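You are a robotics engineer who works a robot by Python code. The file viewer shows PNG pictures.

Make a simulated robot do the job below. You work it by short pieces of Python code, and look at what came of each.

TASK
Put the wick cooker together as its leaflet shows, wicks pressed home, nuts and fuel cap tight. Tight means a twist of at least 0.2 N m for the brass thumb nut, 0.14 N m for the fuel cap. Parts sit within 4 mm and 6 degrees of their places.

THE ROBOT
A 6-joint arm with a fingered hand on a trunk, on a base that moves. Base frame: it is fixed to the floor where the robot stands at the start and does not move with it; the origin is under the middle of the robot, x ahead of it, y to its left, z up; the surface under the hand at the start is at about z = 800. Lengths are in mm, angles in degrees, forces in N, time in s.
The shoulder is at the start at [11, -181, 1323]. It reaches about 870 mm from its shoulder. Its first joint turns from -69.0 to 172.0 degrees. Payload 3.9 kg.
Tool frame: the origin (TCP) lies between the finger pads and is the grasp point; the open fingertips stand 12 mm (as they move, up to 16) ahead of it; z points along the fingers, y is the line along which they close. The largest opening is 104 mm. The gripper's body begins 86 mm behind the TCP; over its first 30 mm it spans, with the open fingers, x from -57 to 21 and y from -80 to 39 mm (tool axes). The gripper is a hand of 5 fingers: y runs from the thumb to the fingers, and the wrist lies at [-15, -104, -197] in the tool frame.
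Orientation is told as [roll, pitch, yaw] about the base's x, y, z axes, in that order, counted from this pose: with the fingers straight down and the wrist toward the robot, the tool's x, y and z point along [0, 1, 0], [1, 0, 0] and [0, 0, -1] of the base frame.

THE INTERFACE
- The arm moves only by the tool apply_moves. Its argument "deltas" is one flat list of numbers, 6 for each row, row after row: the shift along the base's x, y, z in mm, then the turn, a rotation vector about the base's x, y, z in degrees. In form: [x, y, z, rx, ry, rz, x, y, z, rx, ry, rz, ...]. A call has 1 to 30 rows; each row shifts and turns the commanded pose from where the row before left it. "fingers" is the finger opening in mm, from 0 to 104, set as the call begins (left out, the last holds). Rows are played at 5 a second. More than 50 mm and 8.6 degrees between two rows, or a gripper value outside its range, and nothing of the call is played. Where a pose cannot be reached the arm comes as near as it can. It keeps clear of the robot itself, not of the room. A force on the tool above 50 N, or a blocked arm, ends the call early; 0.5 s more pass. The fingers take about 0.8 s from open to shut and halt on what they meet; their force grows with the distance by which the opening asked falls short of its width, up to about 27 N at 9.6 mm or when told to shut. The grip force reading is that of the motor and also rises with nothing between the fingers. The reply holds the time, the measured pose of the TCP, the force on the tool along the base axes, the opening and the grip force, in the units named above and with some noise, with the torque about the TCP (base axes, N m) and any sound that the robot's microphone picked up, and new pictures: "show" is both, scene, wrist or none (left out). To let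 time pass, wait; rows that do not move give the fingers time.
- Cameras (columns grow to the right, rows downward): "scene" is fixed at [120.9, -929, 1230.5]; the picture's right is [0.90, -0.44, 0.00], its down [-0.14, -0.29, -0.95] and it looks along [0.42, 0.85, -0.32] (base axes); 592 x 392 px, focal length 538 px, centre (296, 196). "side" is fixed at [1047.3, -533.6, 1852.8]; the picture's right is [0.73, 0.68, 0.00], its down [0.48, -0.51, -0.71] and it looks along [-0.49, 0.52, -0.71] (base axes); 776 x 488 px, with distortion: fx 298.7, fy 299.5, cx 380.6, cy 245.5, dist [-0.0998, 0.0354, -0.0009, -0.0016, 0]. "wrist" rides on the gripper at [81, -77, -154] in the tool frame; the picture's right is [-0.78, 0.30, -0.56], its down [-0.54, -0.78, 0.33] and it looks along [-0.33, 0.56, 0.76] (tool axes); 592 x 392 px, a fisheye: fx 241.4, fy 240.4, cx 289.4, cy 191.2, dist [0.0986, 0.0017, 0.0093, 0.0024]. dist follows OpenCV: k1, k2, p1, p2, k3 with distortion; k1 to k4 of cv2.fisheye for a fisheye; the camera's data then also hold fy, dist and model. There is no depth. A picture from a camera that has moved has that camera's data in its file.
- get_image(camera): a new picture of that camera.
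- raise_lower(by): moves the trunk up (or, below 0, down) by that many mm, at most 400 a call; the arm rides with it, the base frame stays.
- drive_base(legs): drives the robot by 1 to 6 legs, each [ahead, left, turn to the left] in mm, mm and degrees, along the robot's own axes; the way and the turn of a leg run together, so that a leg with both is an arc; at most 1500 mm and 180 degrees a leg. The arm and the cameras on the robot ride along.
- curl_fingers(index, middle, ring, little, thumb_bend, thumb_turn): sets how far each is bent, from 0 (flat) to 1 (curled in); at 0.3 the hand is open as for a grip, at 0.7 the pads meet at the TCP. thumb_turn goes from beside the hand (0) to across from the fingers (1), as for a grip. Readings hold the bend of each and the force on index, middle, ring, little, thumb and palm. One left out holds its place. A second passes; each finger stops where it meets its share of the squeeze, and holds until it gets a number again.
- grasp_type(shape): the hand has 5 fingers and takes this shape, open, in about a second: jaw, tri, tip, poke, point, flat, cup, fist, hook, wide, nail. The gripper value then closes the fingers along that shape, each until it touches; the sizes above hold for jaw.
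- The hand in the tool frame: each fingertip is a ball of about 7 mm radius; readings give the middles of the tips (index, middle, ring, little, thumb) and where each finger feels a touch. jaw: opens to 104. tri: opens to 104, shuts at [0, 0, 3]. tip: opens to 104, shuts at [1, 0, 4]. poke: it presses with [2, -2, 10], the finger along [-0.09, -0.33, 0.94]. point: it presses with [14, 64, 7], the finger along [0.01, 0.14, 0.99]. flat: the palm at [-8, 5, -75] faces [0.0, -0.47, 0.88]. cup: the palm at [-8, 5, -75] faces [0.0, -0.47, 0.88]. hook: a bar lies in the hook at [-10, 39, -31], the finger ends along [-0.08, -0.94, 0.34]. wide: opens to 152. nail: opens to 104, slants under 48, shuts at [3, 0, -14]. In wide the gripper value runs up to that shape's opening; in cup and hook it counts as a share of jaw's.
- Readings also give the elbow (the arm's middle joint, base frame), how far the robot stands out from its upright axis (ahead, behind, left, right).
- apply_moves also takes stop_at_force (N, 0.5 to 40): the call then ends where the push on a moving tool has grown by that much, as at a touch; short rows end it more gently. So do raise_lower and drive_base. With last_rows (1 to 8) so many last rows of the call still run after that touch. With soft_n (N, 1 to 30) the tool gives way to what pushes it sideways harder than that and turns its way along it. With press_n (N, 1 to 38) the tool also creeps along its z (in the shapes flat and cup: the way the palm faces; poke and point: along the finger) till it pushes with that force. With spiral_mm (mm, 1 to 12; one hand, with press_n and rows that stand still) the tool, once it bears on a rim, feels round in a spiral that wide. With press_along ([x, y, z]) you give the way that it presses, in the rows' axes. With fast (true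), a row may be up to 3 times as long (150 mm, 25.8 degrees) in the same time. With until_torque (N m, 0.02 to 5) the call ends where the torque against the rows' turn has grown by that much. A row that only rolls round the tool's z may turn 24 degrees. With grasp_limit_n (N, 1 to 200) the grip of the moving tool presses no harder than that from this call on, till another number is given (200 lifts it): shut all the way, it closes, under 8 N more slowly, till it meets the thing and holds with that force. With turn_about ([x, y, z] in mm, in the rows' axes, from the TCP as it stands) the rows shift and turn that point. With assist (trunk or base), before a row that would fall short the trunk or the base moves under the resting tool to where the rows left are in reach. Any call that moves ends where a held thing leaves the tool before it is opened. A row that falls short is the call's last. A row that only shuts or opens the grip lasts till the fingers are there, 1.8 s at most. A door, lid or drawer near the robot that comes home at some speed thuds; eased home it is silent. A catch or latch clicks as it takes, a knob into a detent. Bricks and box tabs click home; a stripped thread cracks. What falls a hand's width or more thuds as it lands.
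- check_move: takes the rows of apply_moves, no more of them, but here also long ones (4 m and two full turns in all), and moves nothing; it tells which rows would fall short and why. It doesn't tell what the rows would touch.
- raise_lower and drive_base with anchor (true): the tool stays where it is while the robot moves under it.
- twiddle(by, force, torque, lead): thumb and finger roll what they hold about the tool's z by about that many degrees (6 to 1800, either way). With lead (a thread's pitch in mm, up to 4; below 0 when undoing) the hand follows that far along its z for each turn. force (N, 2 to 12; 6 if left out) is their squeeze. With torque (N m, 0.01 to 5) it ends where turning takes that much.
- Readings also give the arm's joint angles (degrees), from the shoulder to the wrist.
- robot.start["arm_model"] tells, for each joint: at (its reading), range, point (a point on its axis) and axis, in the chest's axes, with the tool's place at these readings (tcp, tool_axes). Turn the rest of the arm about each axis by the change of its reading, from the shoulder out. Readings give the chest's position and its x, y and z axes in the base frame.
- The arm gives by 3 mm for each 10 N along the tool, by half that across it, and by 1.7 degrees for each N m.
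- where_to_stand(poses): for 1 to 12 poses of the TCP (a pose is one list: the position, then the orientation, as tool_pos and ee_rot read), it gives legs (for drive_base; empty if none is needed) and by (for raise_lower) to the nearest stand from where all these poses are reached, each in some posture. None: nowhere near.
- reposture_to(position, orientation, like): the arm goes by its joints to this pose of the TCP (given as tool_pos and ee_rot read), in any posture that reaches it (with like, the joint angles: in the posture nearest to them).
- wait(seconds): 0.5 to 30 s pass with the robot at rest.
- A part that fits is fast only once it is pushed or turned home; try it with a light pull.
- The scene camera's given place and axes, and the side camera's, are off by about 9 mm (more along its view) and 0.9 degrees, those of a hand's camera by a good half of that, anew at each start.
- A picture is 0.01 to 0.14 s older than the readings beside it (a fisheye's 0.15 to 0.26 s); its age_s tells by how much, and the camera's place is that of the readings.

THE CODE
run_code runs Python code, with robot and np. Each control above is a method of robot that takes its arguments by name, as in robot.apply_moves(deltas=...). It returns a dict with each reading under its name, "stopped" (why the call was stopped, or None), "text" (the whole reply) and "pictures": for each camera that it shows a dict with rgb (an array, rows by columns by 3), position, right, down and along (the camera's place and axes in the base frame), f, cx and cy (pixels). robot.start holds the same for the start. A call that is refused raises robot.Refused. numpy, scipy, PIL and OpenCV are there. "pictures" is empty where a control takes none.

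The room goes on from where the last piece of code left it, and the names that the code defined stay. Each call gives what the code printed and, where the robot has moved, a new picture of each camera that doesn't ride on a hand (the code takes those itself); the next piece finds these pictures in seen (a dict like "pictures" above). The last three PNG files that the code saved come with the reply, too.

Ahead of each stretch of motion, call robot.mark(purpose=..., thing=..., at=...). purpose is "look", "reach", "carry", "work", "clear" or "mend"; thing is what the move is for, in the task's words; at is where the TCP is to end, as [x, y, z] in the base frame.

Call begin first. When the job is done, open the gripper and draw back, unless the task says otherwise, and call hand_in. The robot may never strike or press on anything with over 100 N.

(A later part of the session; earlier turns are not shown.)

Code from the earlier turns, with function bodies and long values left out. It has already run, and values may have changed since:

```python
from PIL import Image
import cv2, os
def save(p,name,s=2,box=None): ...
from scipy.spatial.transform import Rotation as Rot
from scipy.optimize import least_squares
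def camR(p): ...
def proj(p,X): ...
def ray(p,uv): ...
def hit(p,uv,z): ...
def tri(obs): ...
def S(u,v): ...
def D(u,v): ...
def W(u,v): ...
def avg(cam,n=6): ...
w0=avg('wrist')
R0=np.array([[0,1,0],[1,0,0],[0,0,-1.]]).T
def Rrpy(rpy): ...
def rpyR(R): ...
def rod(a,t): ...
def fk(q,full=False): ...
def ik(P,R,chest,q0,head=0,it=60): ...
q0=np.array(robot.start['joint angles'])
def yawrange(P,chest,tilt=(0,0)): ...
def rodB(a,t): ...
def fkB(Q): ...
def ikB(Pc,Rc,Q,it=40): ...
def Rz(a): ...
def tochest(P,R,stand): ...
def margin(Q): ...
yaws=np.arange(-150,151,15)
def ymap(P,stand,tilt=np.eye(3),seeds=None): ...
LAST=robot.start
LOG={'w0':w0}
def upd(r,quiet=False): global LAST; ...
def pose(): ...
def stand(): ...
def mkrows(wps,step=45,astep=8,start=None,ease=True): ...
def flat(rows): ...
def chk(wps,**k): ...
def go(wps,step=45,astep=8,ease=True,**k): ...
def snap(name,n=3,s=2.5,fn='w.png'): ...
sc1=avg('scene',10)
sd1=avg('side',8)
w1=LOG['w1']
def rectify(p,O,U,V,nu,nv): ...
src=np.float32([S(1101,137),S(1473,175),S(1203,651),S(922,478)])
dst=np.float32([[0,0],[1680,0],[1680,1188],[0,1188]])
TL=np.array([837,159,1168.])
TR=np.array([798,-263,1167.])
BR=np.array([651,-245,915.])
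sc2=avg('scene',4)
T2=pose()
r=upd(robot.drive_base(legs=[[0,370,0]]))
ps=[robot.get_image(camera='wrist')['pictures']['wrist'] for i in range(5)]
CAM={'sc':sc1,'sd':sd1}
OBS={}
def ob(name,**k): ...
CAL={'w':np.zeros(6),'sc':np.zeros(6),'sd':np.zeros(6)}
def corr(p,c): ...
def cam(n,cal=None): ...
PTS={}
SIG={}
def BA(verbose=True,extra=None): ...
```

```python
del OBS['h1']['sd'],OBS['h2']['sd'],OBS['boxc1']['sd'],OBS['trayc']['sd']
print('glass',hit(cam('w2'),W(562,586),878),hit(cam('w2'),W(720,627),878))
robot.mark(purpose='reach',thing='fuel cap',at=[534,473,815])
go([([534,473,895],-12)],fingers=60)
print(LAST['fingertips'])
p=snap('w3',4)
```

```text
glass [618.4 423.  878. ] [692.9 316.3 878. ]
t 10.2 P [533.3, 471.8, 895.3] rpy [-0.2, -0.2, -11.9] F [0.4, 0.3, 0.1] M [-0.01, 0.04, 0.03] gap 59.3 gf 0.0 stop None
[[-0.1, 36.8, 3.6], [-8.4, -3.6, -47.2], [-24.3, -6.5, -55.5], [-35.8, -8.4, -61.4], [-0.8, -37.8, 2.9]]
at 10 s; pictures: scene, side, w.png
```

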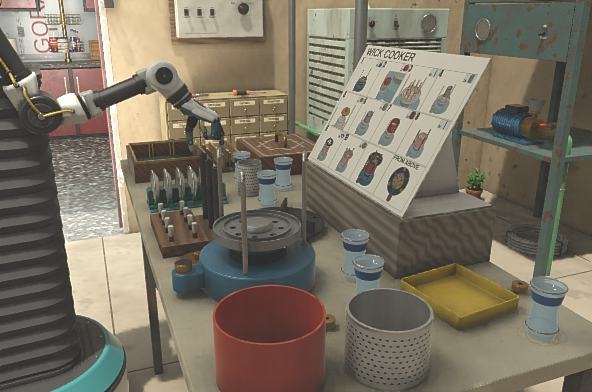

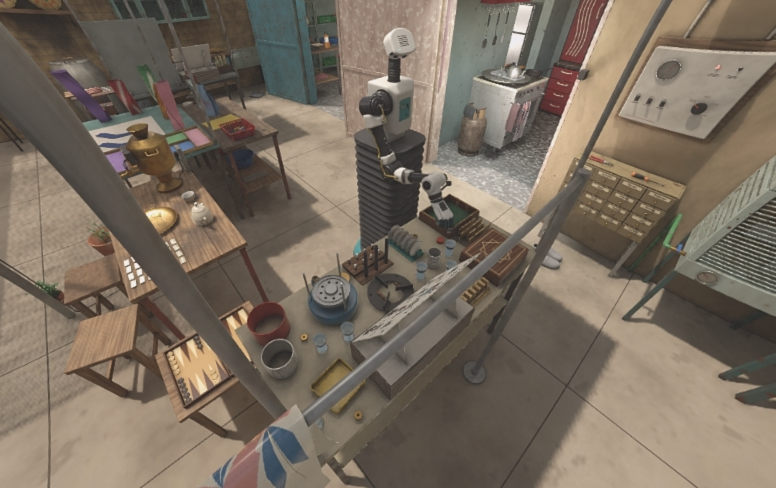

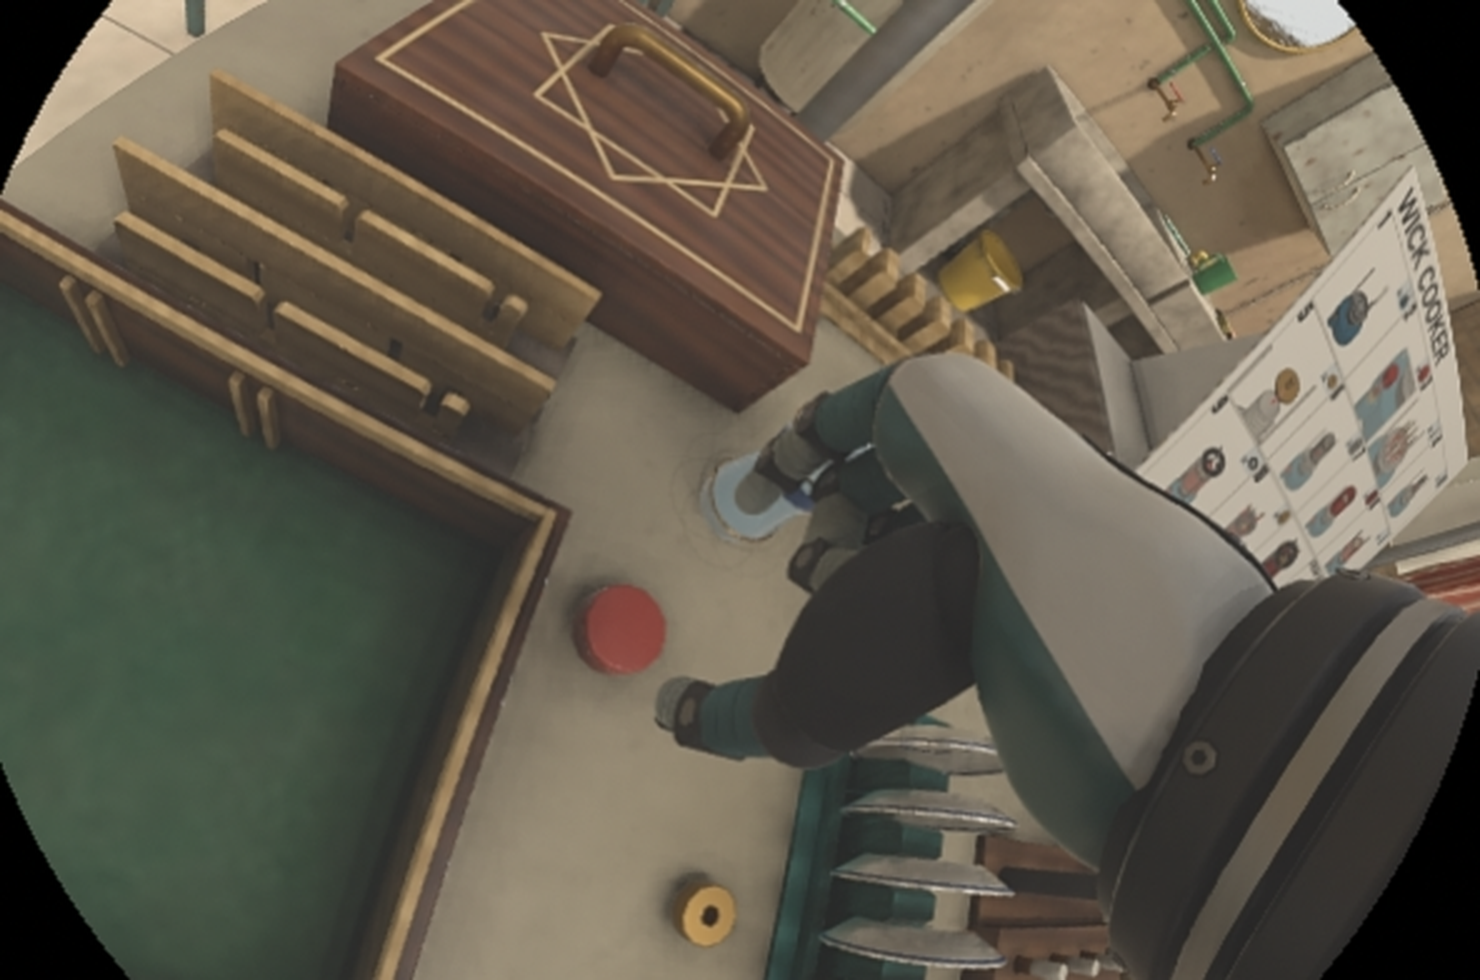

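```python
ob('cap',w3=W(625,629)); ob('nut3',w3=W(709,915)); ob('boxc2',w3=W(799,329)); ob('leafTL',w3=W(1413,164))
ob('boxc3',w2=W(448,272),w3=W(379,60)); ob('boxc4',w1=W(517,126),w2=W(749,414),w3=W(834,161))
ob('star1',w2=W(527,319),w3=W(537,96),w1=W(304,66)); 
ob('star2',w2=W(541,385),w3=W(612,178)); ob('star3',w2=W(603,425),w3=W(716,213)); ob('star4',w2=W(661,421),w3=W(766,188),w1=W(417,110))
del OBS['star1']['w1']; del OBS['star4']['w1']
ob('trayi',w2=W(377,527),w3=W(547,513))
ob('tap1',w1=W(1243,361),w2=W(1278,441),w3=W(1152,82)); ob('tap2',w1=W(1276,436),w2=W(1306,511),w3=W(1193,145))
ob('tap1',w0=W(1079,63)); ob('tap2',w0=W(1128,134)); SIG['tap1']=SIG['tap2']=1.0
BA()
from PIL import ImageDraw
def circ(c,r,n=48,R=np.eye(3)): 
    a=np.linspace(0,2*np.pi,n+1); return np.array(c,float)+(np.c_[np.cos(a),np.sin(a),0*a]*r)@np.array(R).T
def view(v,box,s,fn,curves=(),pts=(),tips=False,gain=1.0,grid=False,ret=False):
    c=cam(v); x0,y0,x1,y1=[int(b) for b in box]
    im=Image.fromarray(np.clip(c['rgb']*float(gain),0,255).astype(np.uint8)).crop((x0,y0,x1,y1)).resize((int((x1-x0)*s),int((y1-y0)*s)),Image.BICUBIC); d=ImageDraw.Draw(im)
    T=lambda uv:[((u+.5-x0)*s-.5,(v_+.5-y0)*s-.5) for u,v_ in uv]
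    for k in curves: d.line(T(proj(c,k)),fill=(0,255,0),width=1)
    for k in pts:
        (u,v_),=T(proj(c,k)); d.line([(u-5,v_),(u+5,v_)],fill=(255,0,255)); d.line([(u,v_-5),(u,v_+5)],fill=(255,0,255))
    if tips:
        P,R=c['tool']
        for t in (c['tips'][0],c['tips'][4]):
            X=P+R@np.array(t); n=X-c['position']; n/=np.linalg.norm(n); a=np.cross(n,[0,0,1.]); a/=np.linalg.norm(a)
            d.line(T(proj(c,circ(X,7,R=np.c_[a,np.cross(n,a),n]))),fill=(0,255,255),width=1)
    if ret: return im
    im.save(fn)
def Z(box,s): return lambda u,v:((u+.5)/s-.5+int(box[0]),(v+.5)/s-.5+int(box[1]))
c=PTS['cap']
view('w3',(215,165,345,310),9,'a.png',[circ(c,19),circ(c-[0,0,15],19)],[c],tips=True,gain=1.3)
view('w2',(235,150,345,335),7,'b.png',tips=True,gain=1.3)
```

```text
{'w': array([ 0.75,  5.49, -0.2 ,  0.2 , -0.1 , -0.53]), 'sc': array([-19.76,  -3.77, -15.39,   0.3 ,   0.57,   0.26]), 'sd': array([4.38, 0.45, 5.67, 0.06, 0.22, 0.12])} 
sigma w [2.68 2.03 3.13 0.17 0.15 0.09]
{'w0': array([-0.11, -0.08,  0.15,  0.08,  0.07,  0.01]), 'w1': array([ 0.11,  0.1 , -0.26, -0.04, -0.08, -0.04]), 'w2': array([ 0.1 , -0.04,  0.13, -0.02,  0.07,  0.05]), 'w3': array([-0.09,  0.07, -0.03, -0.01, -0.06, -0.03])}
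burner [ 424.  -141.   908.3] {'sc': (-1.4, -0.0), 'sd': (0.1, -0.0), 'w0': (0.5, -0.3)}
rodA [ 373.5 -211.8 1022. ] {'sc': (0.2, -0.1), 'sd': (0.2, 0.6), 'w0': (-0.1, 0.1)}
rodB [ 511.1 -148.9 1026. ] {'sd': (0.7, 0.2), 'w0': (-0.7, 0.6), 'w1': (3.2, -0.5)}
rodC [ 388.4  -64.3 1025.6] {'sc': (0.1, 0.1), 'sd': (-0.0, -0.2)}
nut1 [ 458.8 -322.8  813.6] {'sc': (-0.5, 0.1), 'sd': (-0.0, 0.1), 'w0': (0.3, -0.3)}
nut2 [ 805.8 -372.8  812.7] {'sc': (-0.1, 0.2), 'sd': (-0.2, -0.1), 'w0': (0.2, -0.4)}
neck [ 296.1 -129.8  859.3] {'sc': (0.0, 0.1), 'sd': (-0.4, -0.8), 'w0': (0.0, -0.1)}
leafBR [ 651.4 -241.1  916.6] {'sc': (0.8, -0.6), 'sd': (0.0, 0.7), 'w0': (-0.5, -0.1), 'w1': (-0.6, 0.8)}
leafBL [689.3 175.1 918.4] {'sc': (-0.0, 0.0), 'w1': (0.0, -0.0)}
leafTR [ 802.7 -257.7 1176.2] {'sc': (-0.0, -0.0), 'sd': (-0.0, 0.1)}
leafTL [ 838.9  160.7 1178.7] {'sc': (0.1, 0.1), 'sd': (-0.2, -0.7), 'w1': (0.2, -0.0), 'w3': (-0.3, 0.0)}
small [593.  314.6 888.6] {'sc': (0.1, -0.1), 'sd': (-0.0, 0.1), 'w1': (-0.1, 0.0)}
cap [529.4 468.8 817.9] {'sd': (0.0, 0.1), 'w1': (0.1, -0.1), 'w2': (-0.0, -0.0), 'w3': (0.0, 0.1)}
nut3 [417.8 406.1 816.5] {'sd': (0.1, 0.2), 'w1': (-0.1, 0.1), 'w2': (0.1, -0.3), 'w3': (0.1, 0.1)}
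rh1 [506.8  -9.7 819.3] {'w0': (0.2, 0.0), 'w1': (-0.1, -0.2), 'sd': (-0.4, -0.3)}
rh2 [642.7  51.8 819.5] {'w0': (0.5, -0.3), 'w1': (-0.7, 0.2), 'w2': (0.1, 0.1)}
rh3 [521.8 139.1 819.3] {'w1': (0.2, -0.3), 'w2': (-0.2, 0.2), 'sd': (-0.4, -0.0)}
boxc1 [877.4 407.9 868.4] {'w1': (-0.0, 0.0), 'w2': (0.0, -0.0)}
boxc2 [685.1 433.  868.2] {'w1': (0.8, -0.6), 'w2': (-0.4, -0.1), 'w3': (0.0, 0.4)}
trayc [554.3 522.5 849.3] {'w1': (-0.8, 0.4), 'w2': (0.5, -0.4)}
h1 [ 463.  -129.7  903.9] {'w0': (0.1, -0.1), 'w1': (-0.1, 0.1)}
h2 [ 443.  -106.   905.1] {'w0': (0.0, -0.0), 'w1': (-0.1, 0.0)}
sp1 [430.9 172.7 962.3] {'w1': (0.1, -0.1), 'sd': (0.0, 0.7), 'sc': (-0.5, -0.2)}
sp2 [425.1 113.5 962. ] {'w1': (-0.0, 0.0), 'sd': (0.2, 0.2), 'sc': (-0.1, -0.1)}
sp3 [420.   54.5 969. ] {'w1': (-0.0, 0.0), 'sd': (0.1, 0.0)}
wk1 [321.3  45.7 857.1] {'w1': (0.0, -0.0), 'sc': (-0.0, -0.0)}
wk5 [366.5  40.9 858.8] {'w1': (0.1, 0.0), 'sc': (0.0, 0.1), 'sd': (0.1, -0.5)}
wk6 [370.6  86.7 858. ] {'w1': (-0.0, 0.0), 'sc': (0.1, 0.0)}
wk7 [375.  131.7 859.6] {'w1': (0.1, 0.1), 'sc': (0.0, 0.1), 'sd': (0.2, -0.4)}
wk8 [378.8 176.6 860.5] {'w1': (0.0, -0.0), 'sc': (-0.1, -0.0)}
wk4 [334.  180.9 859.8] {'w1': (-0.2, 0.1), 'sc': (0.4, 0.1)}
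wk3 [328.6 136.3 859.2] {'w1': (0.0, -0.0), 'sc': (-0.0, -0.0)}
wk2 [325.3  90.9 859. ] {'w1': (-0.3, 0.1), 'sc': (0.5, 0.1)}
boxc3 [709.8 664.2 864.8] {'w2': (0.2, 0.4), 'w3': (-0.2, -0.2)}
boxc4 [868.1 415.6 867.9] {'w1': (-0.4, 0.4), 'w2': (0.3, 1.0), 'w3': (-0.2, -1.1)}
star1 [740.  597.  866.5] {'w2': (0.1, 0.3), 'w3': (-0.1, -0.2)}
star2 [713.1 546.4 865.6] {'w2': (-0.0, -0.9), 'w3': (0.2, 0.4)}
star3 [734.  490.8 865.4] {'w2': (0.0, -0.2), 'w3': (0.0, 0.1)}
star4 [782.5 464.3 866. ] {'w2': (0.0, -0.1), 'w3': (0.0, 0.1)}
trayi [545.5 525.7 868.4] {'w2': (-0.1, 0.2), 'w3': (-0.0, -0.1)}
tap1 [2829.6 -957.8 1099.2] {'w1': (-0.1, -0.1), 'w2': (0.5, -0.1), 'w3': (-0.2, 0.2), 'w0': (-0.2, 0.1)}
tap2 [ 2745.4 -1247.7  1098.4] {'w1': (-0.2, 0.1), 'w2': (0.1, 0.3), 'w3': (-0.4, -0.1), 'w0': (0.3, -0.3)}
at 10 s; pictures: a.png, b.png
```

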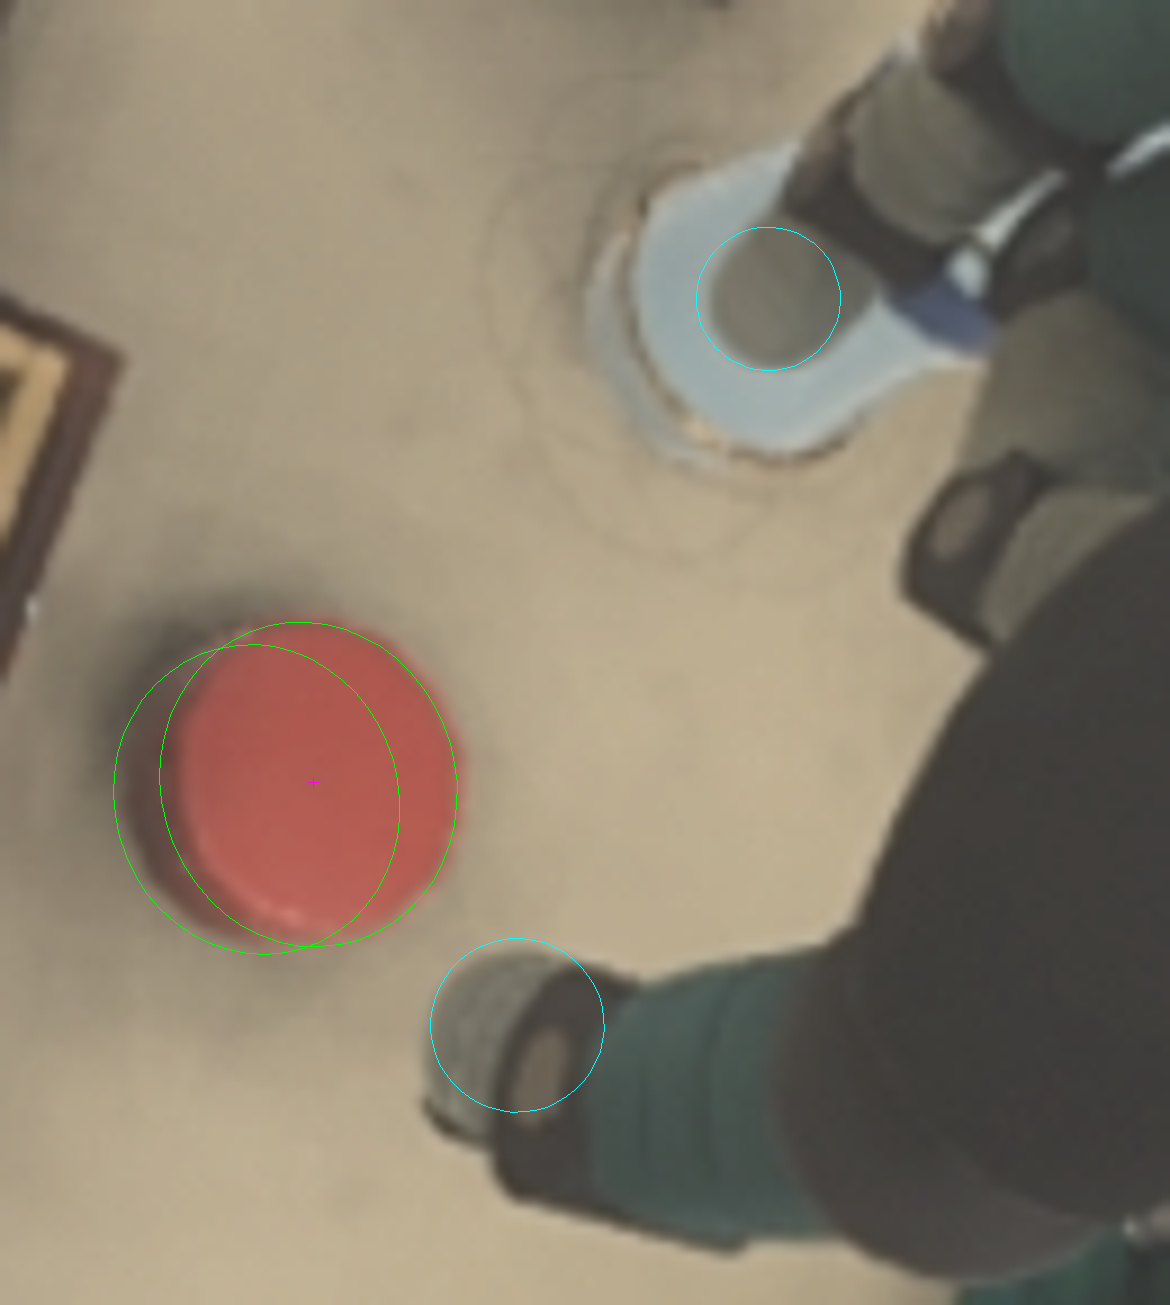

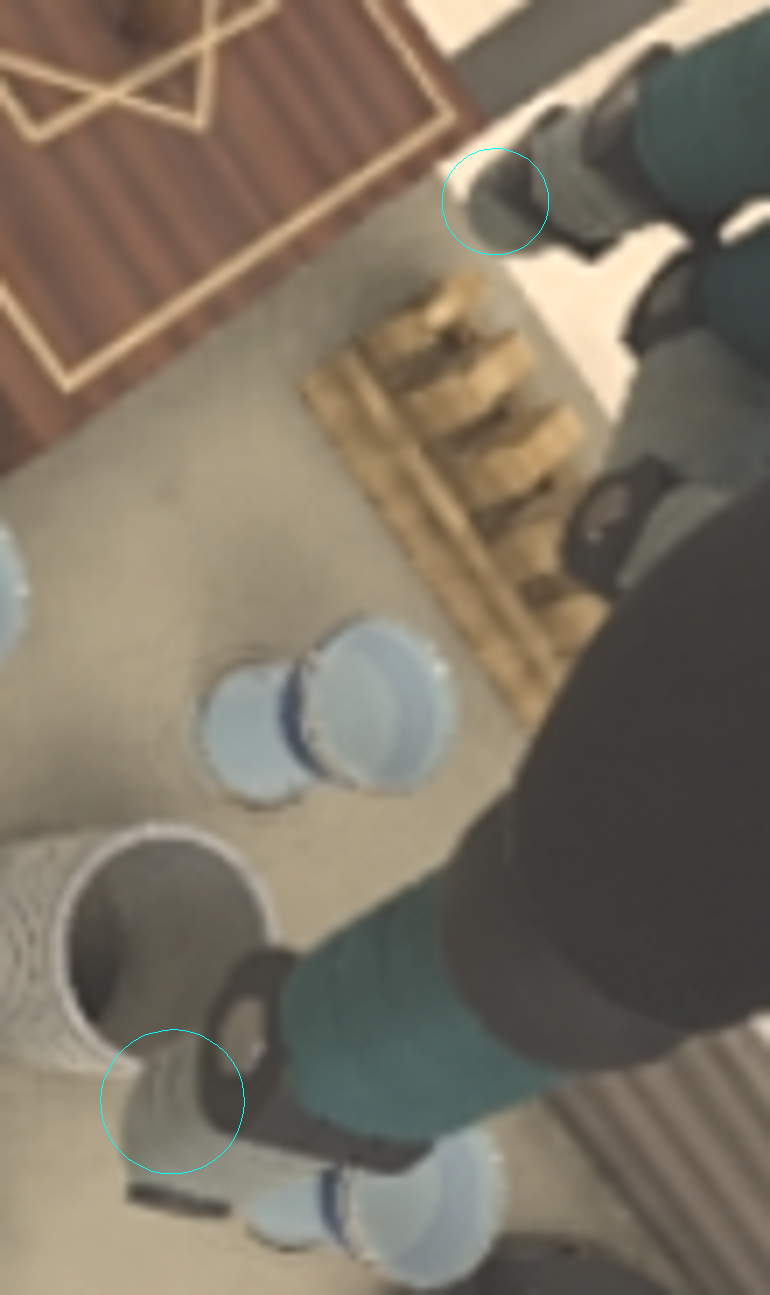

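```python
ob('cap',w3=Z((215,165),9)(319,778))
c=tri([(cam(v),uv) for v,uv in OBS['cap'].items() if v!='sd'])[0]; print(c, hit(cam('w3'),OBS['cap']['w3'],818))
robot.mark(purpose='reach',thing='fuel cap',at=[529.6,468.2,814.5])
go([([529.6,468.2,850],-12),([529.6,468.2,814.5],-12)],step=30)
p=snap('w4',3,fn=None)
view('w4',(215,165,345,310),7,'a.png',[circ(c,19),circ(c-[0,0,15],19)],[c],tips=True,gain=1.3)
```

```text
[529.7 468.7 818.2] [530.  468.4 818. ]
t 11.5 P [530.1, 469.1, 815.9] rpy [-0.1, 0.3, -12.1] F [0.9, 0.0, -0.3] M [0.02, -0.03, -0.01] gap 59.0 gf 0.1 stop None
at 11 s; pictures: scene, side, a.png
```

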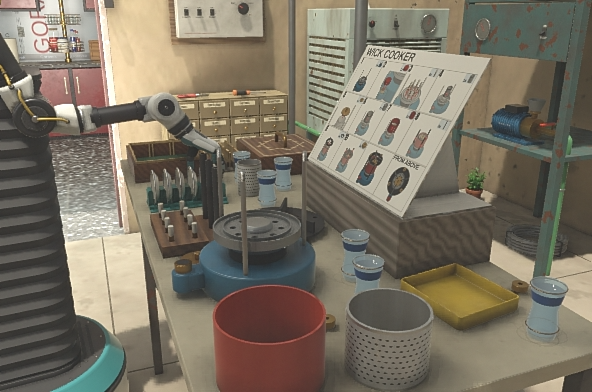

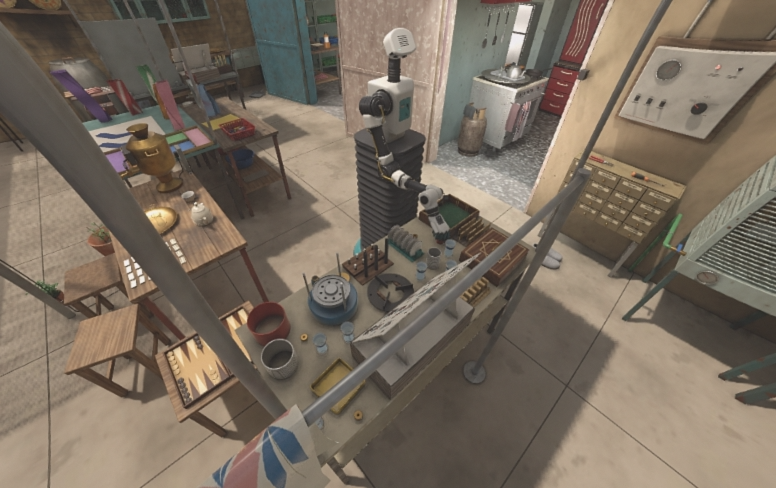

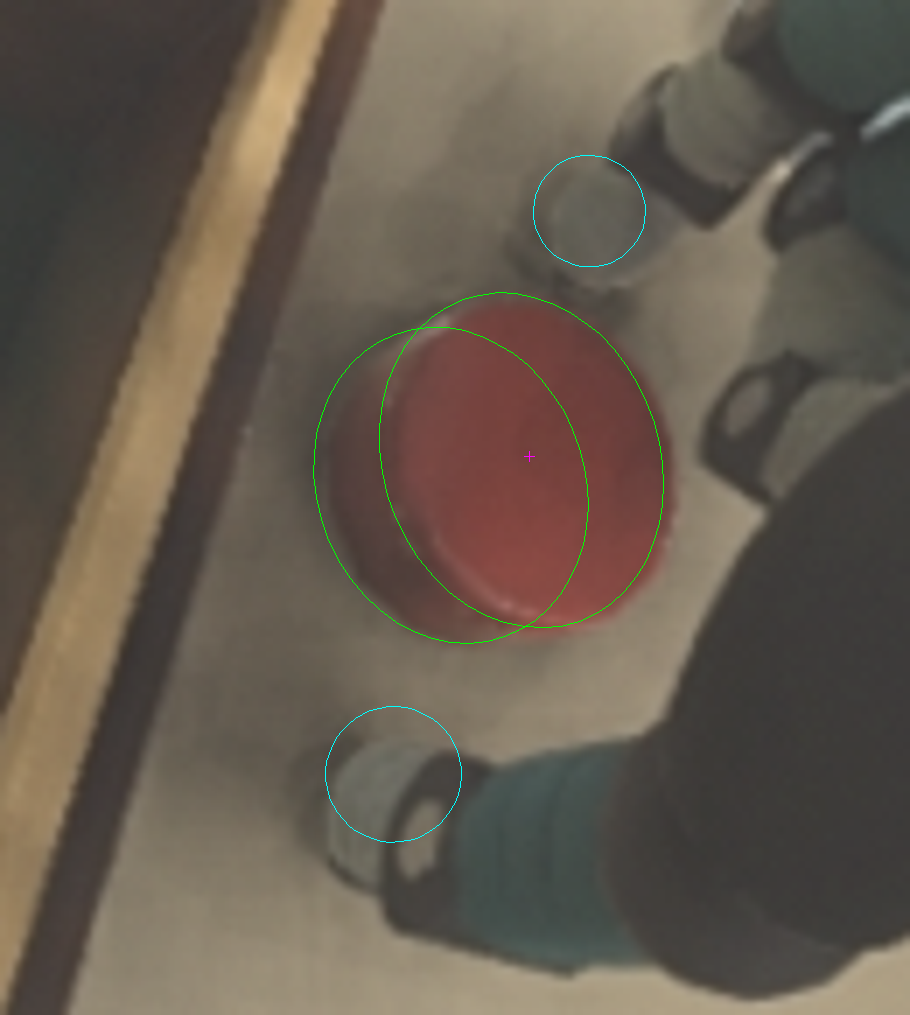

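```python
w0['tool']=(np.array(robot.start['tool_pos']),Rrpy(robot.start['ee_rot']))
with np.printoptions(precision=3):
  for n,p in LOG.items():
    P,R=p['tool']; print(n,R.T@(p['position']-P),(camR(p)@R).ravel())
r=robot.get_image(camera='wrist'); print(r['text'],r['taken'], r['pictures']['wrist']['position'],LOG['w4']['position'])
```

```text
w0 [  82.47   -75.9   -154.356] [-0.774  0.298 -0.558 -0.537 -0.776  0.33  -0.335  0.555  0.761]
w1 [  82.2    -74.412 -155.527] [-0.775  0.294 -0.56  -0.534 -0.778  0.331 -0.338  0.556  0.76 ]
w1b [  81.577  -76.433 -155.325] [-0.776  0.296 -0.557 -0.535 -0.777  0.332 -0.335  0.555  0.761]
w2 [  82.42   -74.641 -155.226] [-0.775  0.296 -0.558 -0.535 -0.777  0.331 -0.336  0.555  0.761]
w3 [  83.326  -75.283 -155.256] [-0.776  0.297 -0.556 -0.535 -0.777  0.333 -0.333  0.556  0.762]
w4 [  81.391  -76.918 -154.542] [-0.776  0.294 -0.557 -0.534 -0.777  0.333 -0.335  0.556  0.76 ]
taken  [472.8 564.9 970.7] [472.8 564.9 970.7]
at 11 s; pictures: none, as the robot has not moved
```

```python
def setmount():
    global MP,MR
    MP=np.mean([p['tool'][1].T@(p['position']-p['tool'][0]) for p in LOG.values()],0)
    M=np.mean([camR(p)@p['tool'][1] for p in LOG.values()],0); u,_,v=np.linalg.svd(M); MR=u@v
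setmount()
def ctool(p):
    if not isinstance(p,dict): p=LOG[p]
    R=camR(p).T@MR; u,_,v=np.linalg.svd(R); R=u@v; return np.array(p['position'])-R@MP,R
for n in LOG: print(n,ctool(n)[0],rpyR(ctool(n)[1]).round(2),LOG[n]['tool'][0])
def grip(f,**k): return upd(robot.apply_moves(deltas=[0]*6,fingers=f,**k))
r=grip(0,grasp_limit_n=12); print(r['fingertips'],r['finger forces'])
p=snap('w5',3,fn=None)
view('w5',(215,165,345,310),7,'a.png',[circ(c,19),circ(c-[0,0,15],19)],[c],tips=True,gain=1.3)
```

```text
w0 [ 477.  -320.8 1064.9] [0.  0.1 0.1] [ 477.3 -321.  1065.6]
w1 [ 559.3   39.2 1115.9] [-0.   0.1 19.8] [ 558.1   39.2 1115.2]
w1b [ 558.    38.  1116.6] [ 0.1  0.1 19.8] [ 558.6   38.8 1116.4]
w2 [ 560.1  409.  1116.3] [ 0.1  0.1 19.8] [ 559.3  408.6 1116.1]
w3 [534.  473.2 895.3] [ -0.1  -0.2 -11.8] [533.3 471.8 895.3]
w4 [528.7 468.6 815.4] [ -0.    0.2 -12.2] [530.1 469.1 815.9]
t 13.0 P [530.3, 469.4, 815.9] rpy [-0.1, 0.2, -12.1] F [-0.7, 0.0, 0.9] M [-0.01, 0.01, -0.01] gap 32.6 gf 11.9 stop None
[[0.5, 21.8, 4.3], [-8.7, -3.9, -48.8], [-25.1, -6.6, -57.5], [-35.8, -8.1, -64.0], [0.7, -25.1, 3.9]] [7.6, 0.1, 0.0, 0.0, 7.5, 0.0]
at 13 s; pictures: scene, side, a.png
```

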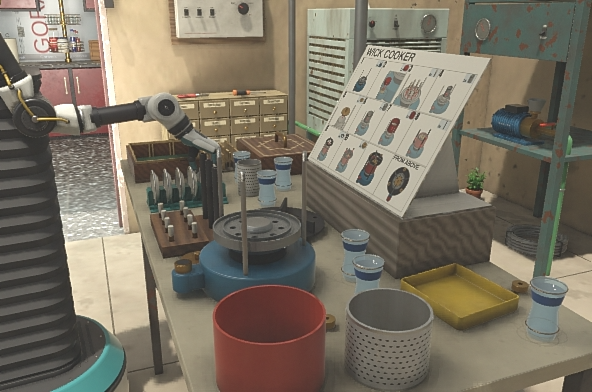

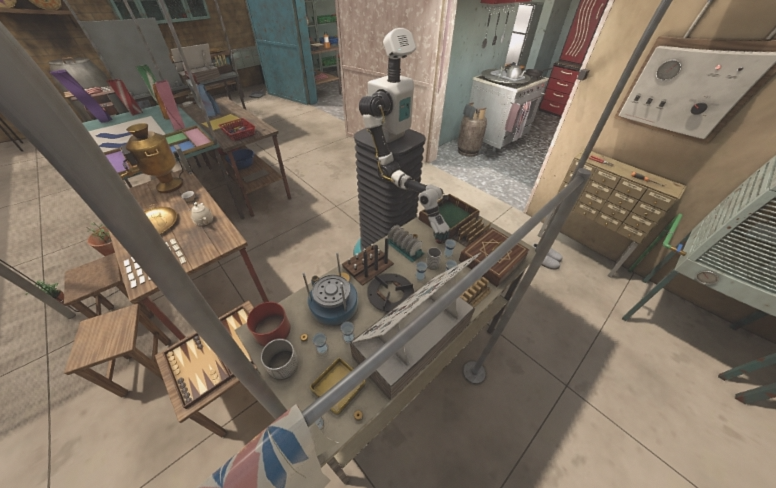

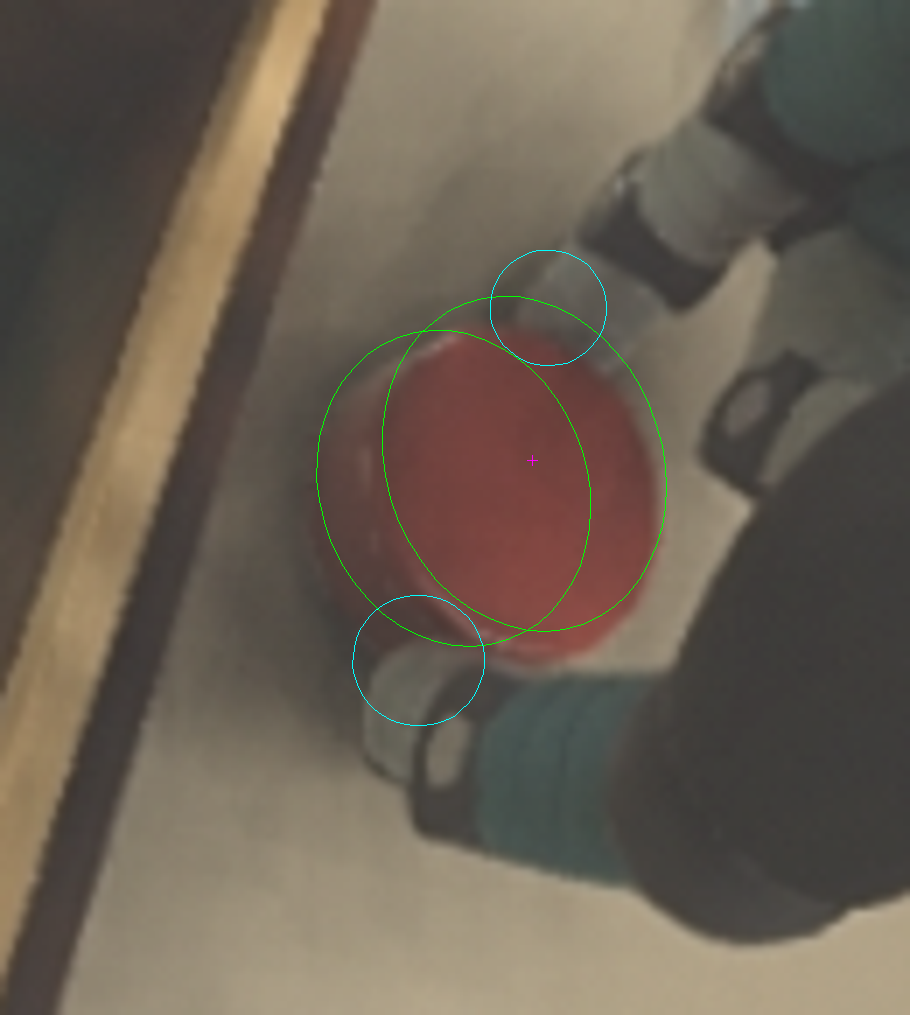

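```python
def caps(a,b,r,r2=None):
    a,b=np.array(a,float),np.array(b,float); n=max(2,int(np.linalg.norm(b-a)/4)); t=np.linspace(0,1,n)[:,None]
    return np.c_[a+(b-a)*t, r+((r2 or r)-r)*t]
def handm(g=20):
    h=g/2+7; k=g/104
    L=[caps([1,h,4],[2,h+12*(1-k),-15],7,10),caps([2,h+12*(1-k),-15],[5,29+24*k,-42],10,11),caps([5,29+24*k,-42],[9,28,-90],11,13),
       caps([0,-h,3],[0,-h-14*(1-k),-18],7,11),caps([0,-h-14*(1-k),-18],[3,-38-17*k,-52],11,12),caps([3,-38-17*k,-52],[7,-42,-100],13,17)]
    for x,z in((-10,-42),(-28,-46),(-46,-54)):
        L+=[caps([x,29,-90],[x,31,z],11),caps([x,31,z],[x,5,z+6],10),caps([x,5,z+6],[x,-6,z-6],9)]
    for x in(-43,-18,7):
        L+=[caps([x,25,-92],[x,-40,-112],14),caps([x,-40,-112],[x,-68,-122],14),caps([x,20,-100],[x,-50,-150],14)]
    L+=[caps([-15,-72,-155],[-15,-104,-197],44),caps([40,-80,-165],[81,-77,-160],20)]
    return np.concatenate(L)
def clear(P,R,cyls,g=20,H=None):
    H=handm(g) if H is None else H; X=np.array(P)+H[:,:3]@R.T; best=1e9
    for (x,y,zt,r) in cyls:
        dr=np.maximum(np.hypot(X[:,0]-x,X[:,1]-y)-r,0); dz=np.maximum(X[:,2]-zt,0); best=min(best,(np.hypot(dr,dz)-H[:,3]).min())
    return best
def clearcol(P,R,cyls,g=20,up=130):
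    H=handm(g); return min(clear(np.array(P)+[0,0,d],R,cyls,H=H) for d in np.arange(0,up,15))
C0=np.array([424.3,-141.3]); rods=[(*PTS[k][:2],1026,4) for k in('rodA','rodB','rodC')]
holes=[C0+41*np.array([np.cos(a),np.sin(a)]) for a in np.radians(17.5+45*np.arange(8))]
spac=[(*PTS[k][:2],963,7.5) for k in('sp1','sp2','sp3')]
print('      ',''.join(f'{y:5d}' for y in yaws))
for i,h in enumerate(holes): print('hole',i,''.join(f'{clearcol([*h,918],Rz(y)@R0,rods):5.0f}' for y in yaws))
for i in range(1,9): print('wick',i,''.join(f'{clearcol([*PTS["wk%d"%i][:2],853],Rz(y)@R0,spac+rods,26):5.0f}' for y in yaws))
print('neck  ',''.join(f'{clearcol([296,-130,857],Rz(y)@R0,rods+[(*C0,908,71)],45):5.0f}' for y in yaws))
for st in [(-80,250,0,0),(-80,330,0,0),(-120,300,0,0),(-40,300,0,30),(-100,380,-15,0)]:
    print(st)
    for k,P in dict(neck=[296,-130,860],neckhi=[296,-130,940],w1=[321,45,850],w8=[379,177,850],w4=[334,181,850],whi=[350,110,1000],h0=[463,-130,915],h5=[405,-178,915],h6=[436,-180,915],hhi=[424,-141,1060],hhi2=[400,-90,1060]).items(): print('  %-7s'%k,ymap(P,st)[0])
```

```text
-150 -135 -120 -105  -90  -75  -60  -45  -30  -15    0   15   30   45   60   75   90  105  120  135  150
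hole 0    15   23   26   26   17    6    9    5    3    5    4   -4  -11  -13  -10  -10  -13  -14   -5   -8   -5
hole 1     2    7    7    3   -5   -7   -2   -1   -2    4   15   12   12   18   20   16    8   -2    0    2    3
hole 2   -14  -14  -14   -7  -11  -10  -12  -17   -7    4   13   18   20   18   14    7    1   -3   -3   -3   -4
hole 3   -11  -11   -4   -6   -4   -5    3   13   24   29   28   22   11    2    6    5    9   11    4   -4  -10
hole 4    15    5    2    4    8    7    0  -11   -5   -2   -3   -8  -11   -5   -6   -2   -5    1   11   21   20
hole 5    -1   -1   -1   -3  -10  -14  -14  -14  -14  -14   -9   -9   -9  -11  -16   -6    5   15   20   22   21
hole 6     2   11   14    2    2    8    9    6   -2   -7   -0   -1   -1    3   15   11   13   19   19   14    5
hole 7   -10   -0   11   21   25   21   20   18   11    6    3    4    4   -2   -7  -14  -10   -9  -12  -14   -9
wick 1    20   28   32   31   33   48   62   55   51   46   45   48   41   30   25   29    8  -11  -11    7    3
wick 2    19   31   30   35   33   45   54   50   48   49   46   34   28   29   30   29   26   19    6    7    6
wick 3    17   30   30   31   43   60   54   50   46   46   47   38   28   25   30   35   30   23   10    2    5
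wick 4    30   31   38   54   68   62   55   50   46   43   45   40   31   24   25   31   28   15   14    4    3
wick 5   -11   -3    7   16   25   27   25   18   11    6    2    2    4   -2   -9  -14  -30  -20  -11  -14  -19
wick 6    -7   -5    4   14   20   14    9    5    7    8    0  -10  -12   -7   -6  -10  -14  -12   -8   -8  -14
wick 7    -3   -5    2   14   22   14    8    3   -1    2    2   -6  -12  -14  -12  -11  -14  -14  -12  -11   -8
wick 8    -2    9   19   23   24   21   14    7    3   -1    1    1   -6  -12  -14  -13  -12  -14  -14  -12  -12
neck     -23   -7   -0  -14   -8   21   24   16   10    7    8    8   -2   -7   -6   -0    3   -7  -23  -18    3
(-80, 250, 0, 0)
  neck    ..+##############+...
  neckhi  ....+############+...
  w1      ..+++++++########+...
  w8      +...........+####++..
  w4      ............++###+...
  whi     ...........+#++......
  h0      ..##############.....
  h5      +++##############....
  h6      .###############.....
  hhi     ....++#########+.....
  hhi2    .....++########+.....
(-80, 330, 0, 0)
  neck    .++##############+...
  neckhi  ...++####...+####....
  w1      ..+##############+...
  w8      .+++++.+++#######++..
  w4      ..+......++######+...
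  whi     ....+++++######+.....
  h0      ...###########.......
  h5      .##############......
  h6      ..############.......
  hhi     ...++##########+.....
  hhi2    .....++########+.....
(-120, 300, 0, 0)
  neck    .++##############++++
  neckhi  ...+############+....
  w1      ..+##############+...
  w8      .++++...+++#######+#.
  w4      .++.......++#####++..
  whi     ....++++++#####+.....
  h0      ....#########........
  h5      ..############.......
  h6      ...##########........
  hhi     .+++###########+.....
  hhi2    ....++#########+.....
(-40, 300, 0, 30)
  neck    .++###############+..
  neckhi  ...+#####....####+...
  w1      ..+##############+...
  w8      .+........+######++..
  w4      ...........+#####+...
  whi     .........+######+....
  h0      .###############.....
  h5      ++##############.....
  h6      .##############......
  hhi     ....++#########+.....
  hhi2    .....++#########+....
(-100, 380, -15, 0)
  neck    .##############......
  neckhi  ++##############.....
  w1      +################++..
  w8      .........+++######...
  w4      +.........++#####++++
  whi     ........++####+......
  h0      ......#####..........
  h5      ....#######..........
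  h6      ......####...........
  hhi     ...##########........
  hhi2    ..#############......
at 13 s; pictures: none, as the robot has not moved
```

```python
def drawhand(v,P,R,g,box,s,fn,H=None,ret=False):
    c=cam(v); im=view(v,box,s,None,ret=True,gain=1.2); H=handm(g) if H is None else H; X=P+H[:,:3]@R.T
    uv=proj(c,X); dist=np.linalg.norm(X-c['position'],axis=1); m=np.zeros((im.height,im.width),np.uint8)
    for (u,v_),d,r,x in zip(uv,dist,H[:,3],X):
        if d<60: continue
        n=(x-c['position'])/d; a=np.cross(n,[0,0,1.]); a/=np.linalg.norm(a); q=proj(c,circ(x,r,16,np.c_[a,np.cross(n,a),n]))
        cv2.fillPoly(m,[np.int32((q+.5-np.array(box[:2]))*s)],255)
    a=np.array(im); a[cv2.Canny(m,50,100)>0]=(255,255,0); im=Image.fromarray(a)
    if ret: return im
    im.save(fn)
drawhand(sc2,*T2,104,(200,0,350,110),7,'a.png')
drawhand('w5',*ctool('w5'),33,(200,100,480,340),4,'b.png')
def Ror(yaw,ly=0,lx=0): return Rz(yaw)@R0@rod([0,1,0],np.radians(ly))@rod([1,0,0],np.radians(lx))
cand=[(y,ly,lx) for y in range(-120,121,10) for ly in(-30,-20,-10,0,10,20) for lx in(-20,-10,0,10)]
Hm=handm(22)
def reach(Ps,Rs,st):
    PR=[tochest(P,R,st) for P,R in zip(Ps,Rs)]; Pc=np.array([a for a,b in PR]); Rc=np.array([b for a,b in PR])
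    yw=np.array([rpyR(r)[2] for r in Rc]); Q=np.tile(q0,(len(Pc),1)); Q[:,6]=np.clip(13-yw,-160,160)
    Q,e=ikB(Pc,Rc,Q); return np.where(e<1,margin(Q),-99),Q
st=(-100,330,0,0); RC=[Ror(*c_) for c_ in cand]; RES={}
for i,h in enumerate(holes):
    cl=np.array([min(clear([*h,915+d],R,rods,H=Hm) for d in range(0,130,20)) for R in RC])
    m=np.minimum(reach([[*h,915]]*len(RC),RC,st)[0],reach([[*h,1040]]*len(RC),RC,st)[0]); RES[i]=(cl,m)
    sc_=np.minimum(cl,20)-0.25*np.array([abs(c_[1])+abs(c_[2]) for c_ in cand])-0.02*np.array([abs(c_[0]+30) for c_ in cand])-100*(m<5)
    print(i,[(cand[j],int(cl[j]),int(m[j])) for j in np.argsort(-sc_)[:6]])
```

```text
0 [((-100, 0, 0), 24, 13), ((-90, 0, 10), 22, 13), ((-100, 0, -10), 24, 16), ((-100, 0, 10), 25, 11), ((-110, 0, 10), 26, 10), ((-80, 0, 10), 18, 15)]
1 [((60, 0, 0), 19, 12), ((50, 0, 0), 19, 18), ((-10, 10, 0), 24, 35), ((0, 10, 0), 22, 34), ((10, 0, -10), 23, 47), ((40, -10, 0), 21, 30)]
2 [((30, 0, 0), 19, 30), ((40, 0, 0), 19, 25), ((20, 0, 0), 18, 33), ((-10, 10, 0), 21, 37), ((0, 10, 0), 26, 37), ((10, 10, 0), 20, 35)]
3 [((-30, 0, 0), 23, 25), ((-20, 0, 0), 27, 30), ((-10, 0, 0), 29, 35), ((0, 0, 0), 28, 39), ((10, 0, 0), 24, 40), ((-30, 0, -10), 25, 34)]
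4 [((0, -20, 0), 21, 35), ((10, -20, 0), 23, 38), ((20, -20, 0), 24, 39), ((30, -20, 0), 24, 40), ((-10, -20, 0), 19, 29), ((-60, 0, -20), 18, 30)]
5 [((0, -30, 0), 22, 37), ((10, -30, 0), 21, 42), ((0, -20, 10), 19, 25), ((10, -20, 10), 17, 27), ((10, -30, 10), 22, 30), ((20, -30, 0), 17, 42)]
6 [((-40, -10, 0), 23, 27), ((-50, -10, 0), 22, 25), ((-60, -10, 0), 20, 22), ((-70, -10, 0), 19, 20), ((-30, -10, 0), 18, 29), ((-30, -10, 10), 24, 23)]
7 [((-50, 0, 0), 20, 28), ((-80, 0, 0), 21, 20), ((-90, 0, 0), 24, 18), ((-100, 0, 0), 22, 16), ((-50, 0, 10), 20, 23), ((-60, 0, 0), 17, 25)]
at 13 s; pictures: a.png, b.png
```

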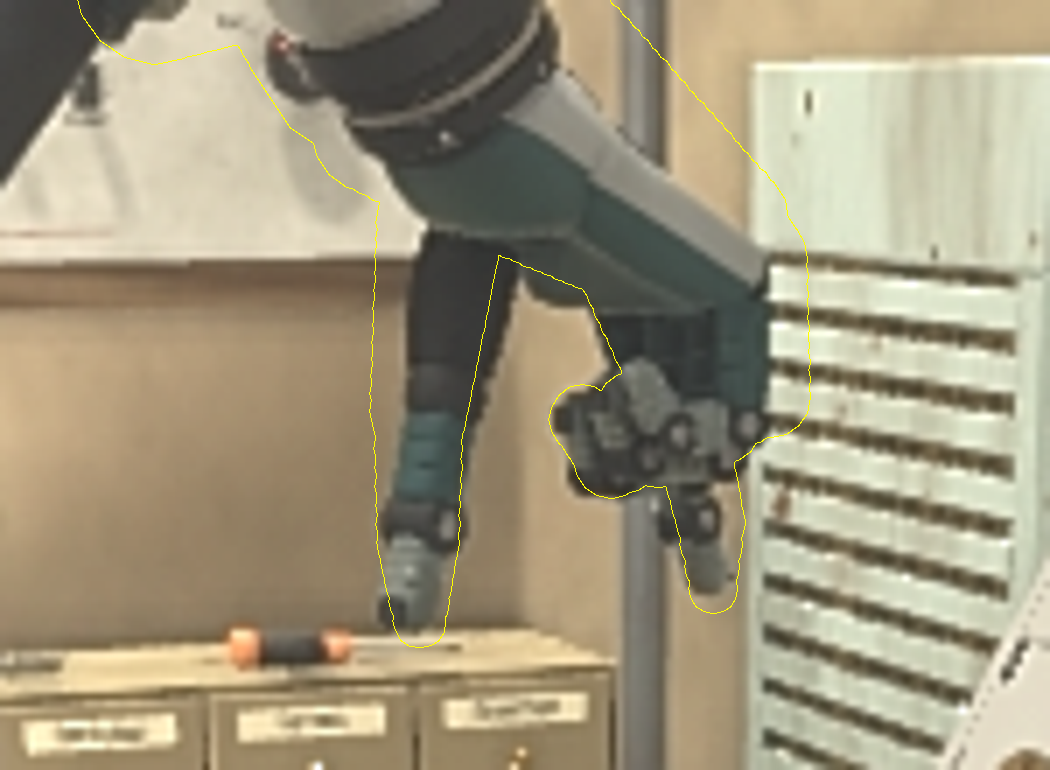

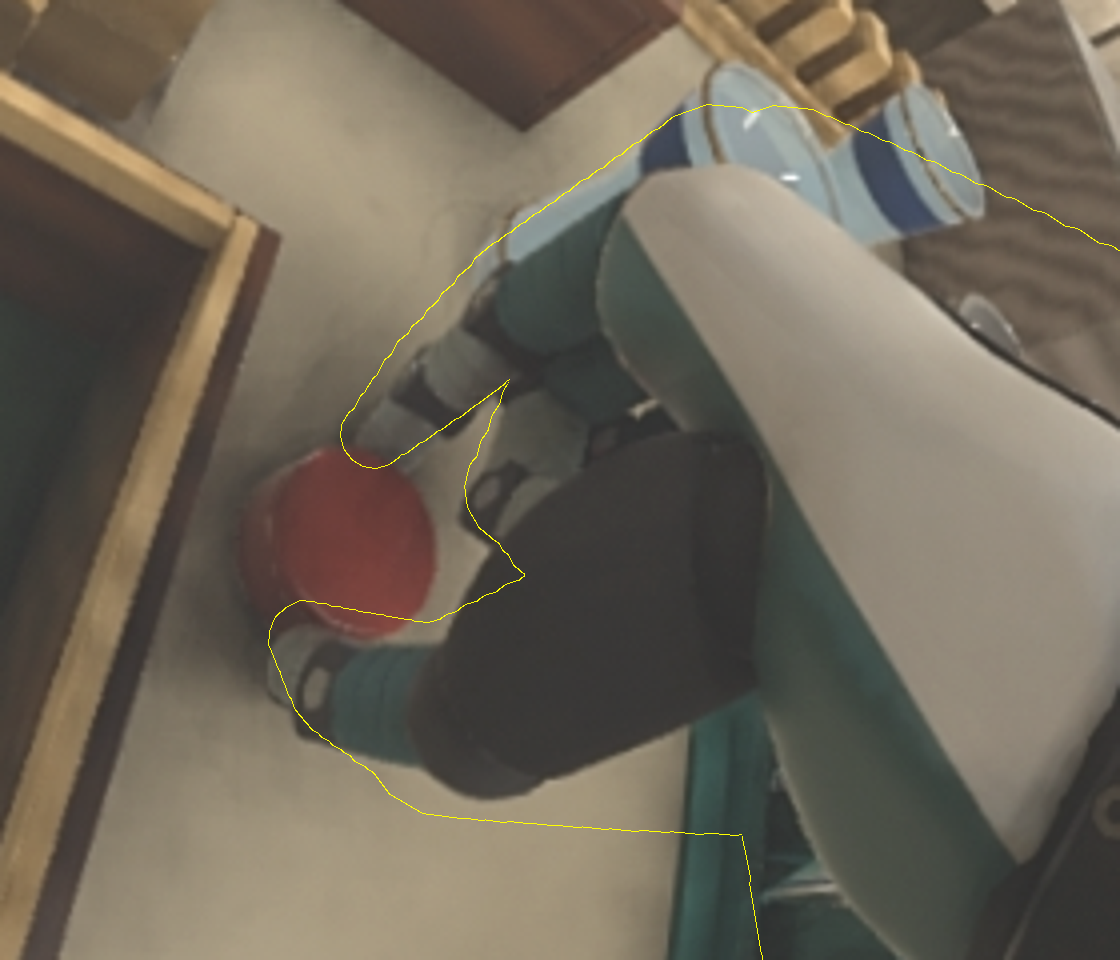

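```python
robot.mark(purpose='carry',thing='fuel cap',at=[296,-130,865])
wps=[([530,469,860],-12),([505,440,925],-15),([399,285,1000],-25)]
chk(wps)
go(wps)
r=upd(robot.drive_base(legs=[[-100,-378,0]])); print(r['robot x, y, heading'],r['fingertips'])
p=snap('w6',5)
```

```text
9 every row is in reach
fingertips at the last pose, as now bent (base frame): [[419.0, 275.0, 995.0], [391.0, 278.0, 1048.0], [382.0, 264.0, 1056.0], [376.0, 255.0, 1063.0], [376.0, 295.0, 996.0]]
t 15.6 P [397.7, 283.7, 999.6] rpy [0.1, 0.2, -25.2] F [0.1, 0.3, -0.6] M [-0.01, 0.02, -0.01] gap 31.2 gf 5.6 stop None
t 19.3 P [294.7, -89.2, 1001.3] rpy [0.1, 0.1, -25.2] F [0.7, 0.7, 0.4] M [-0.04, -0.02, -0.02] gap 31.8 gf 5.1 stop None
[-102.5, 332.7, -0.3] [[0.4, 22.5, 4.5], [-8.7, -2.7, -57.9], [-25.1, -4.0, -65.1], [-37.5, -6.0, -70.5], [0.7, -25.1, 3.9]]
at 19 s; pictures: scene, side, w.png
```

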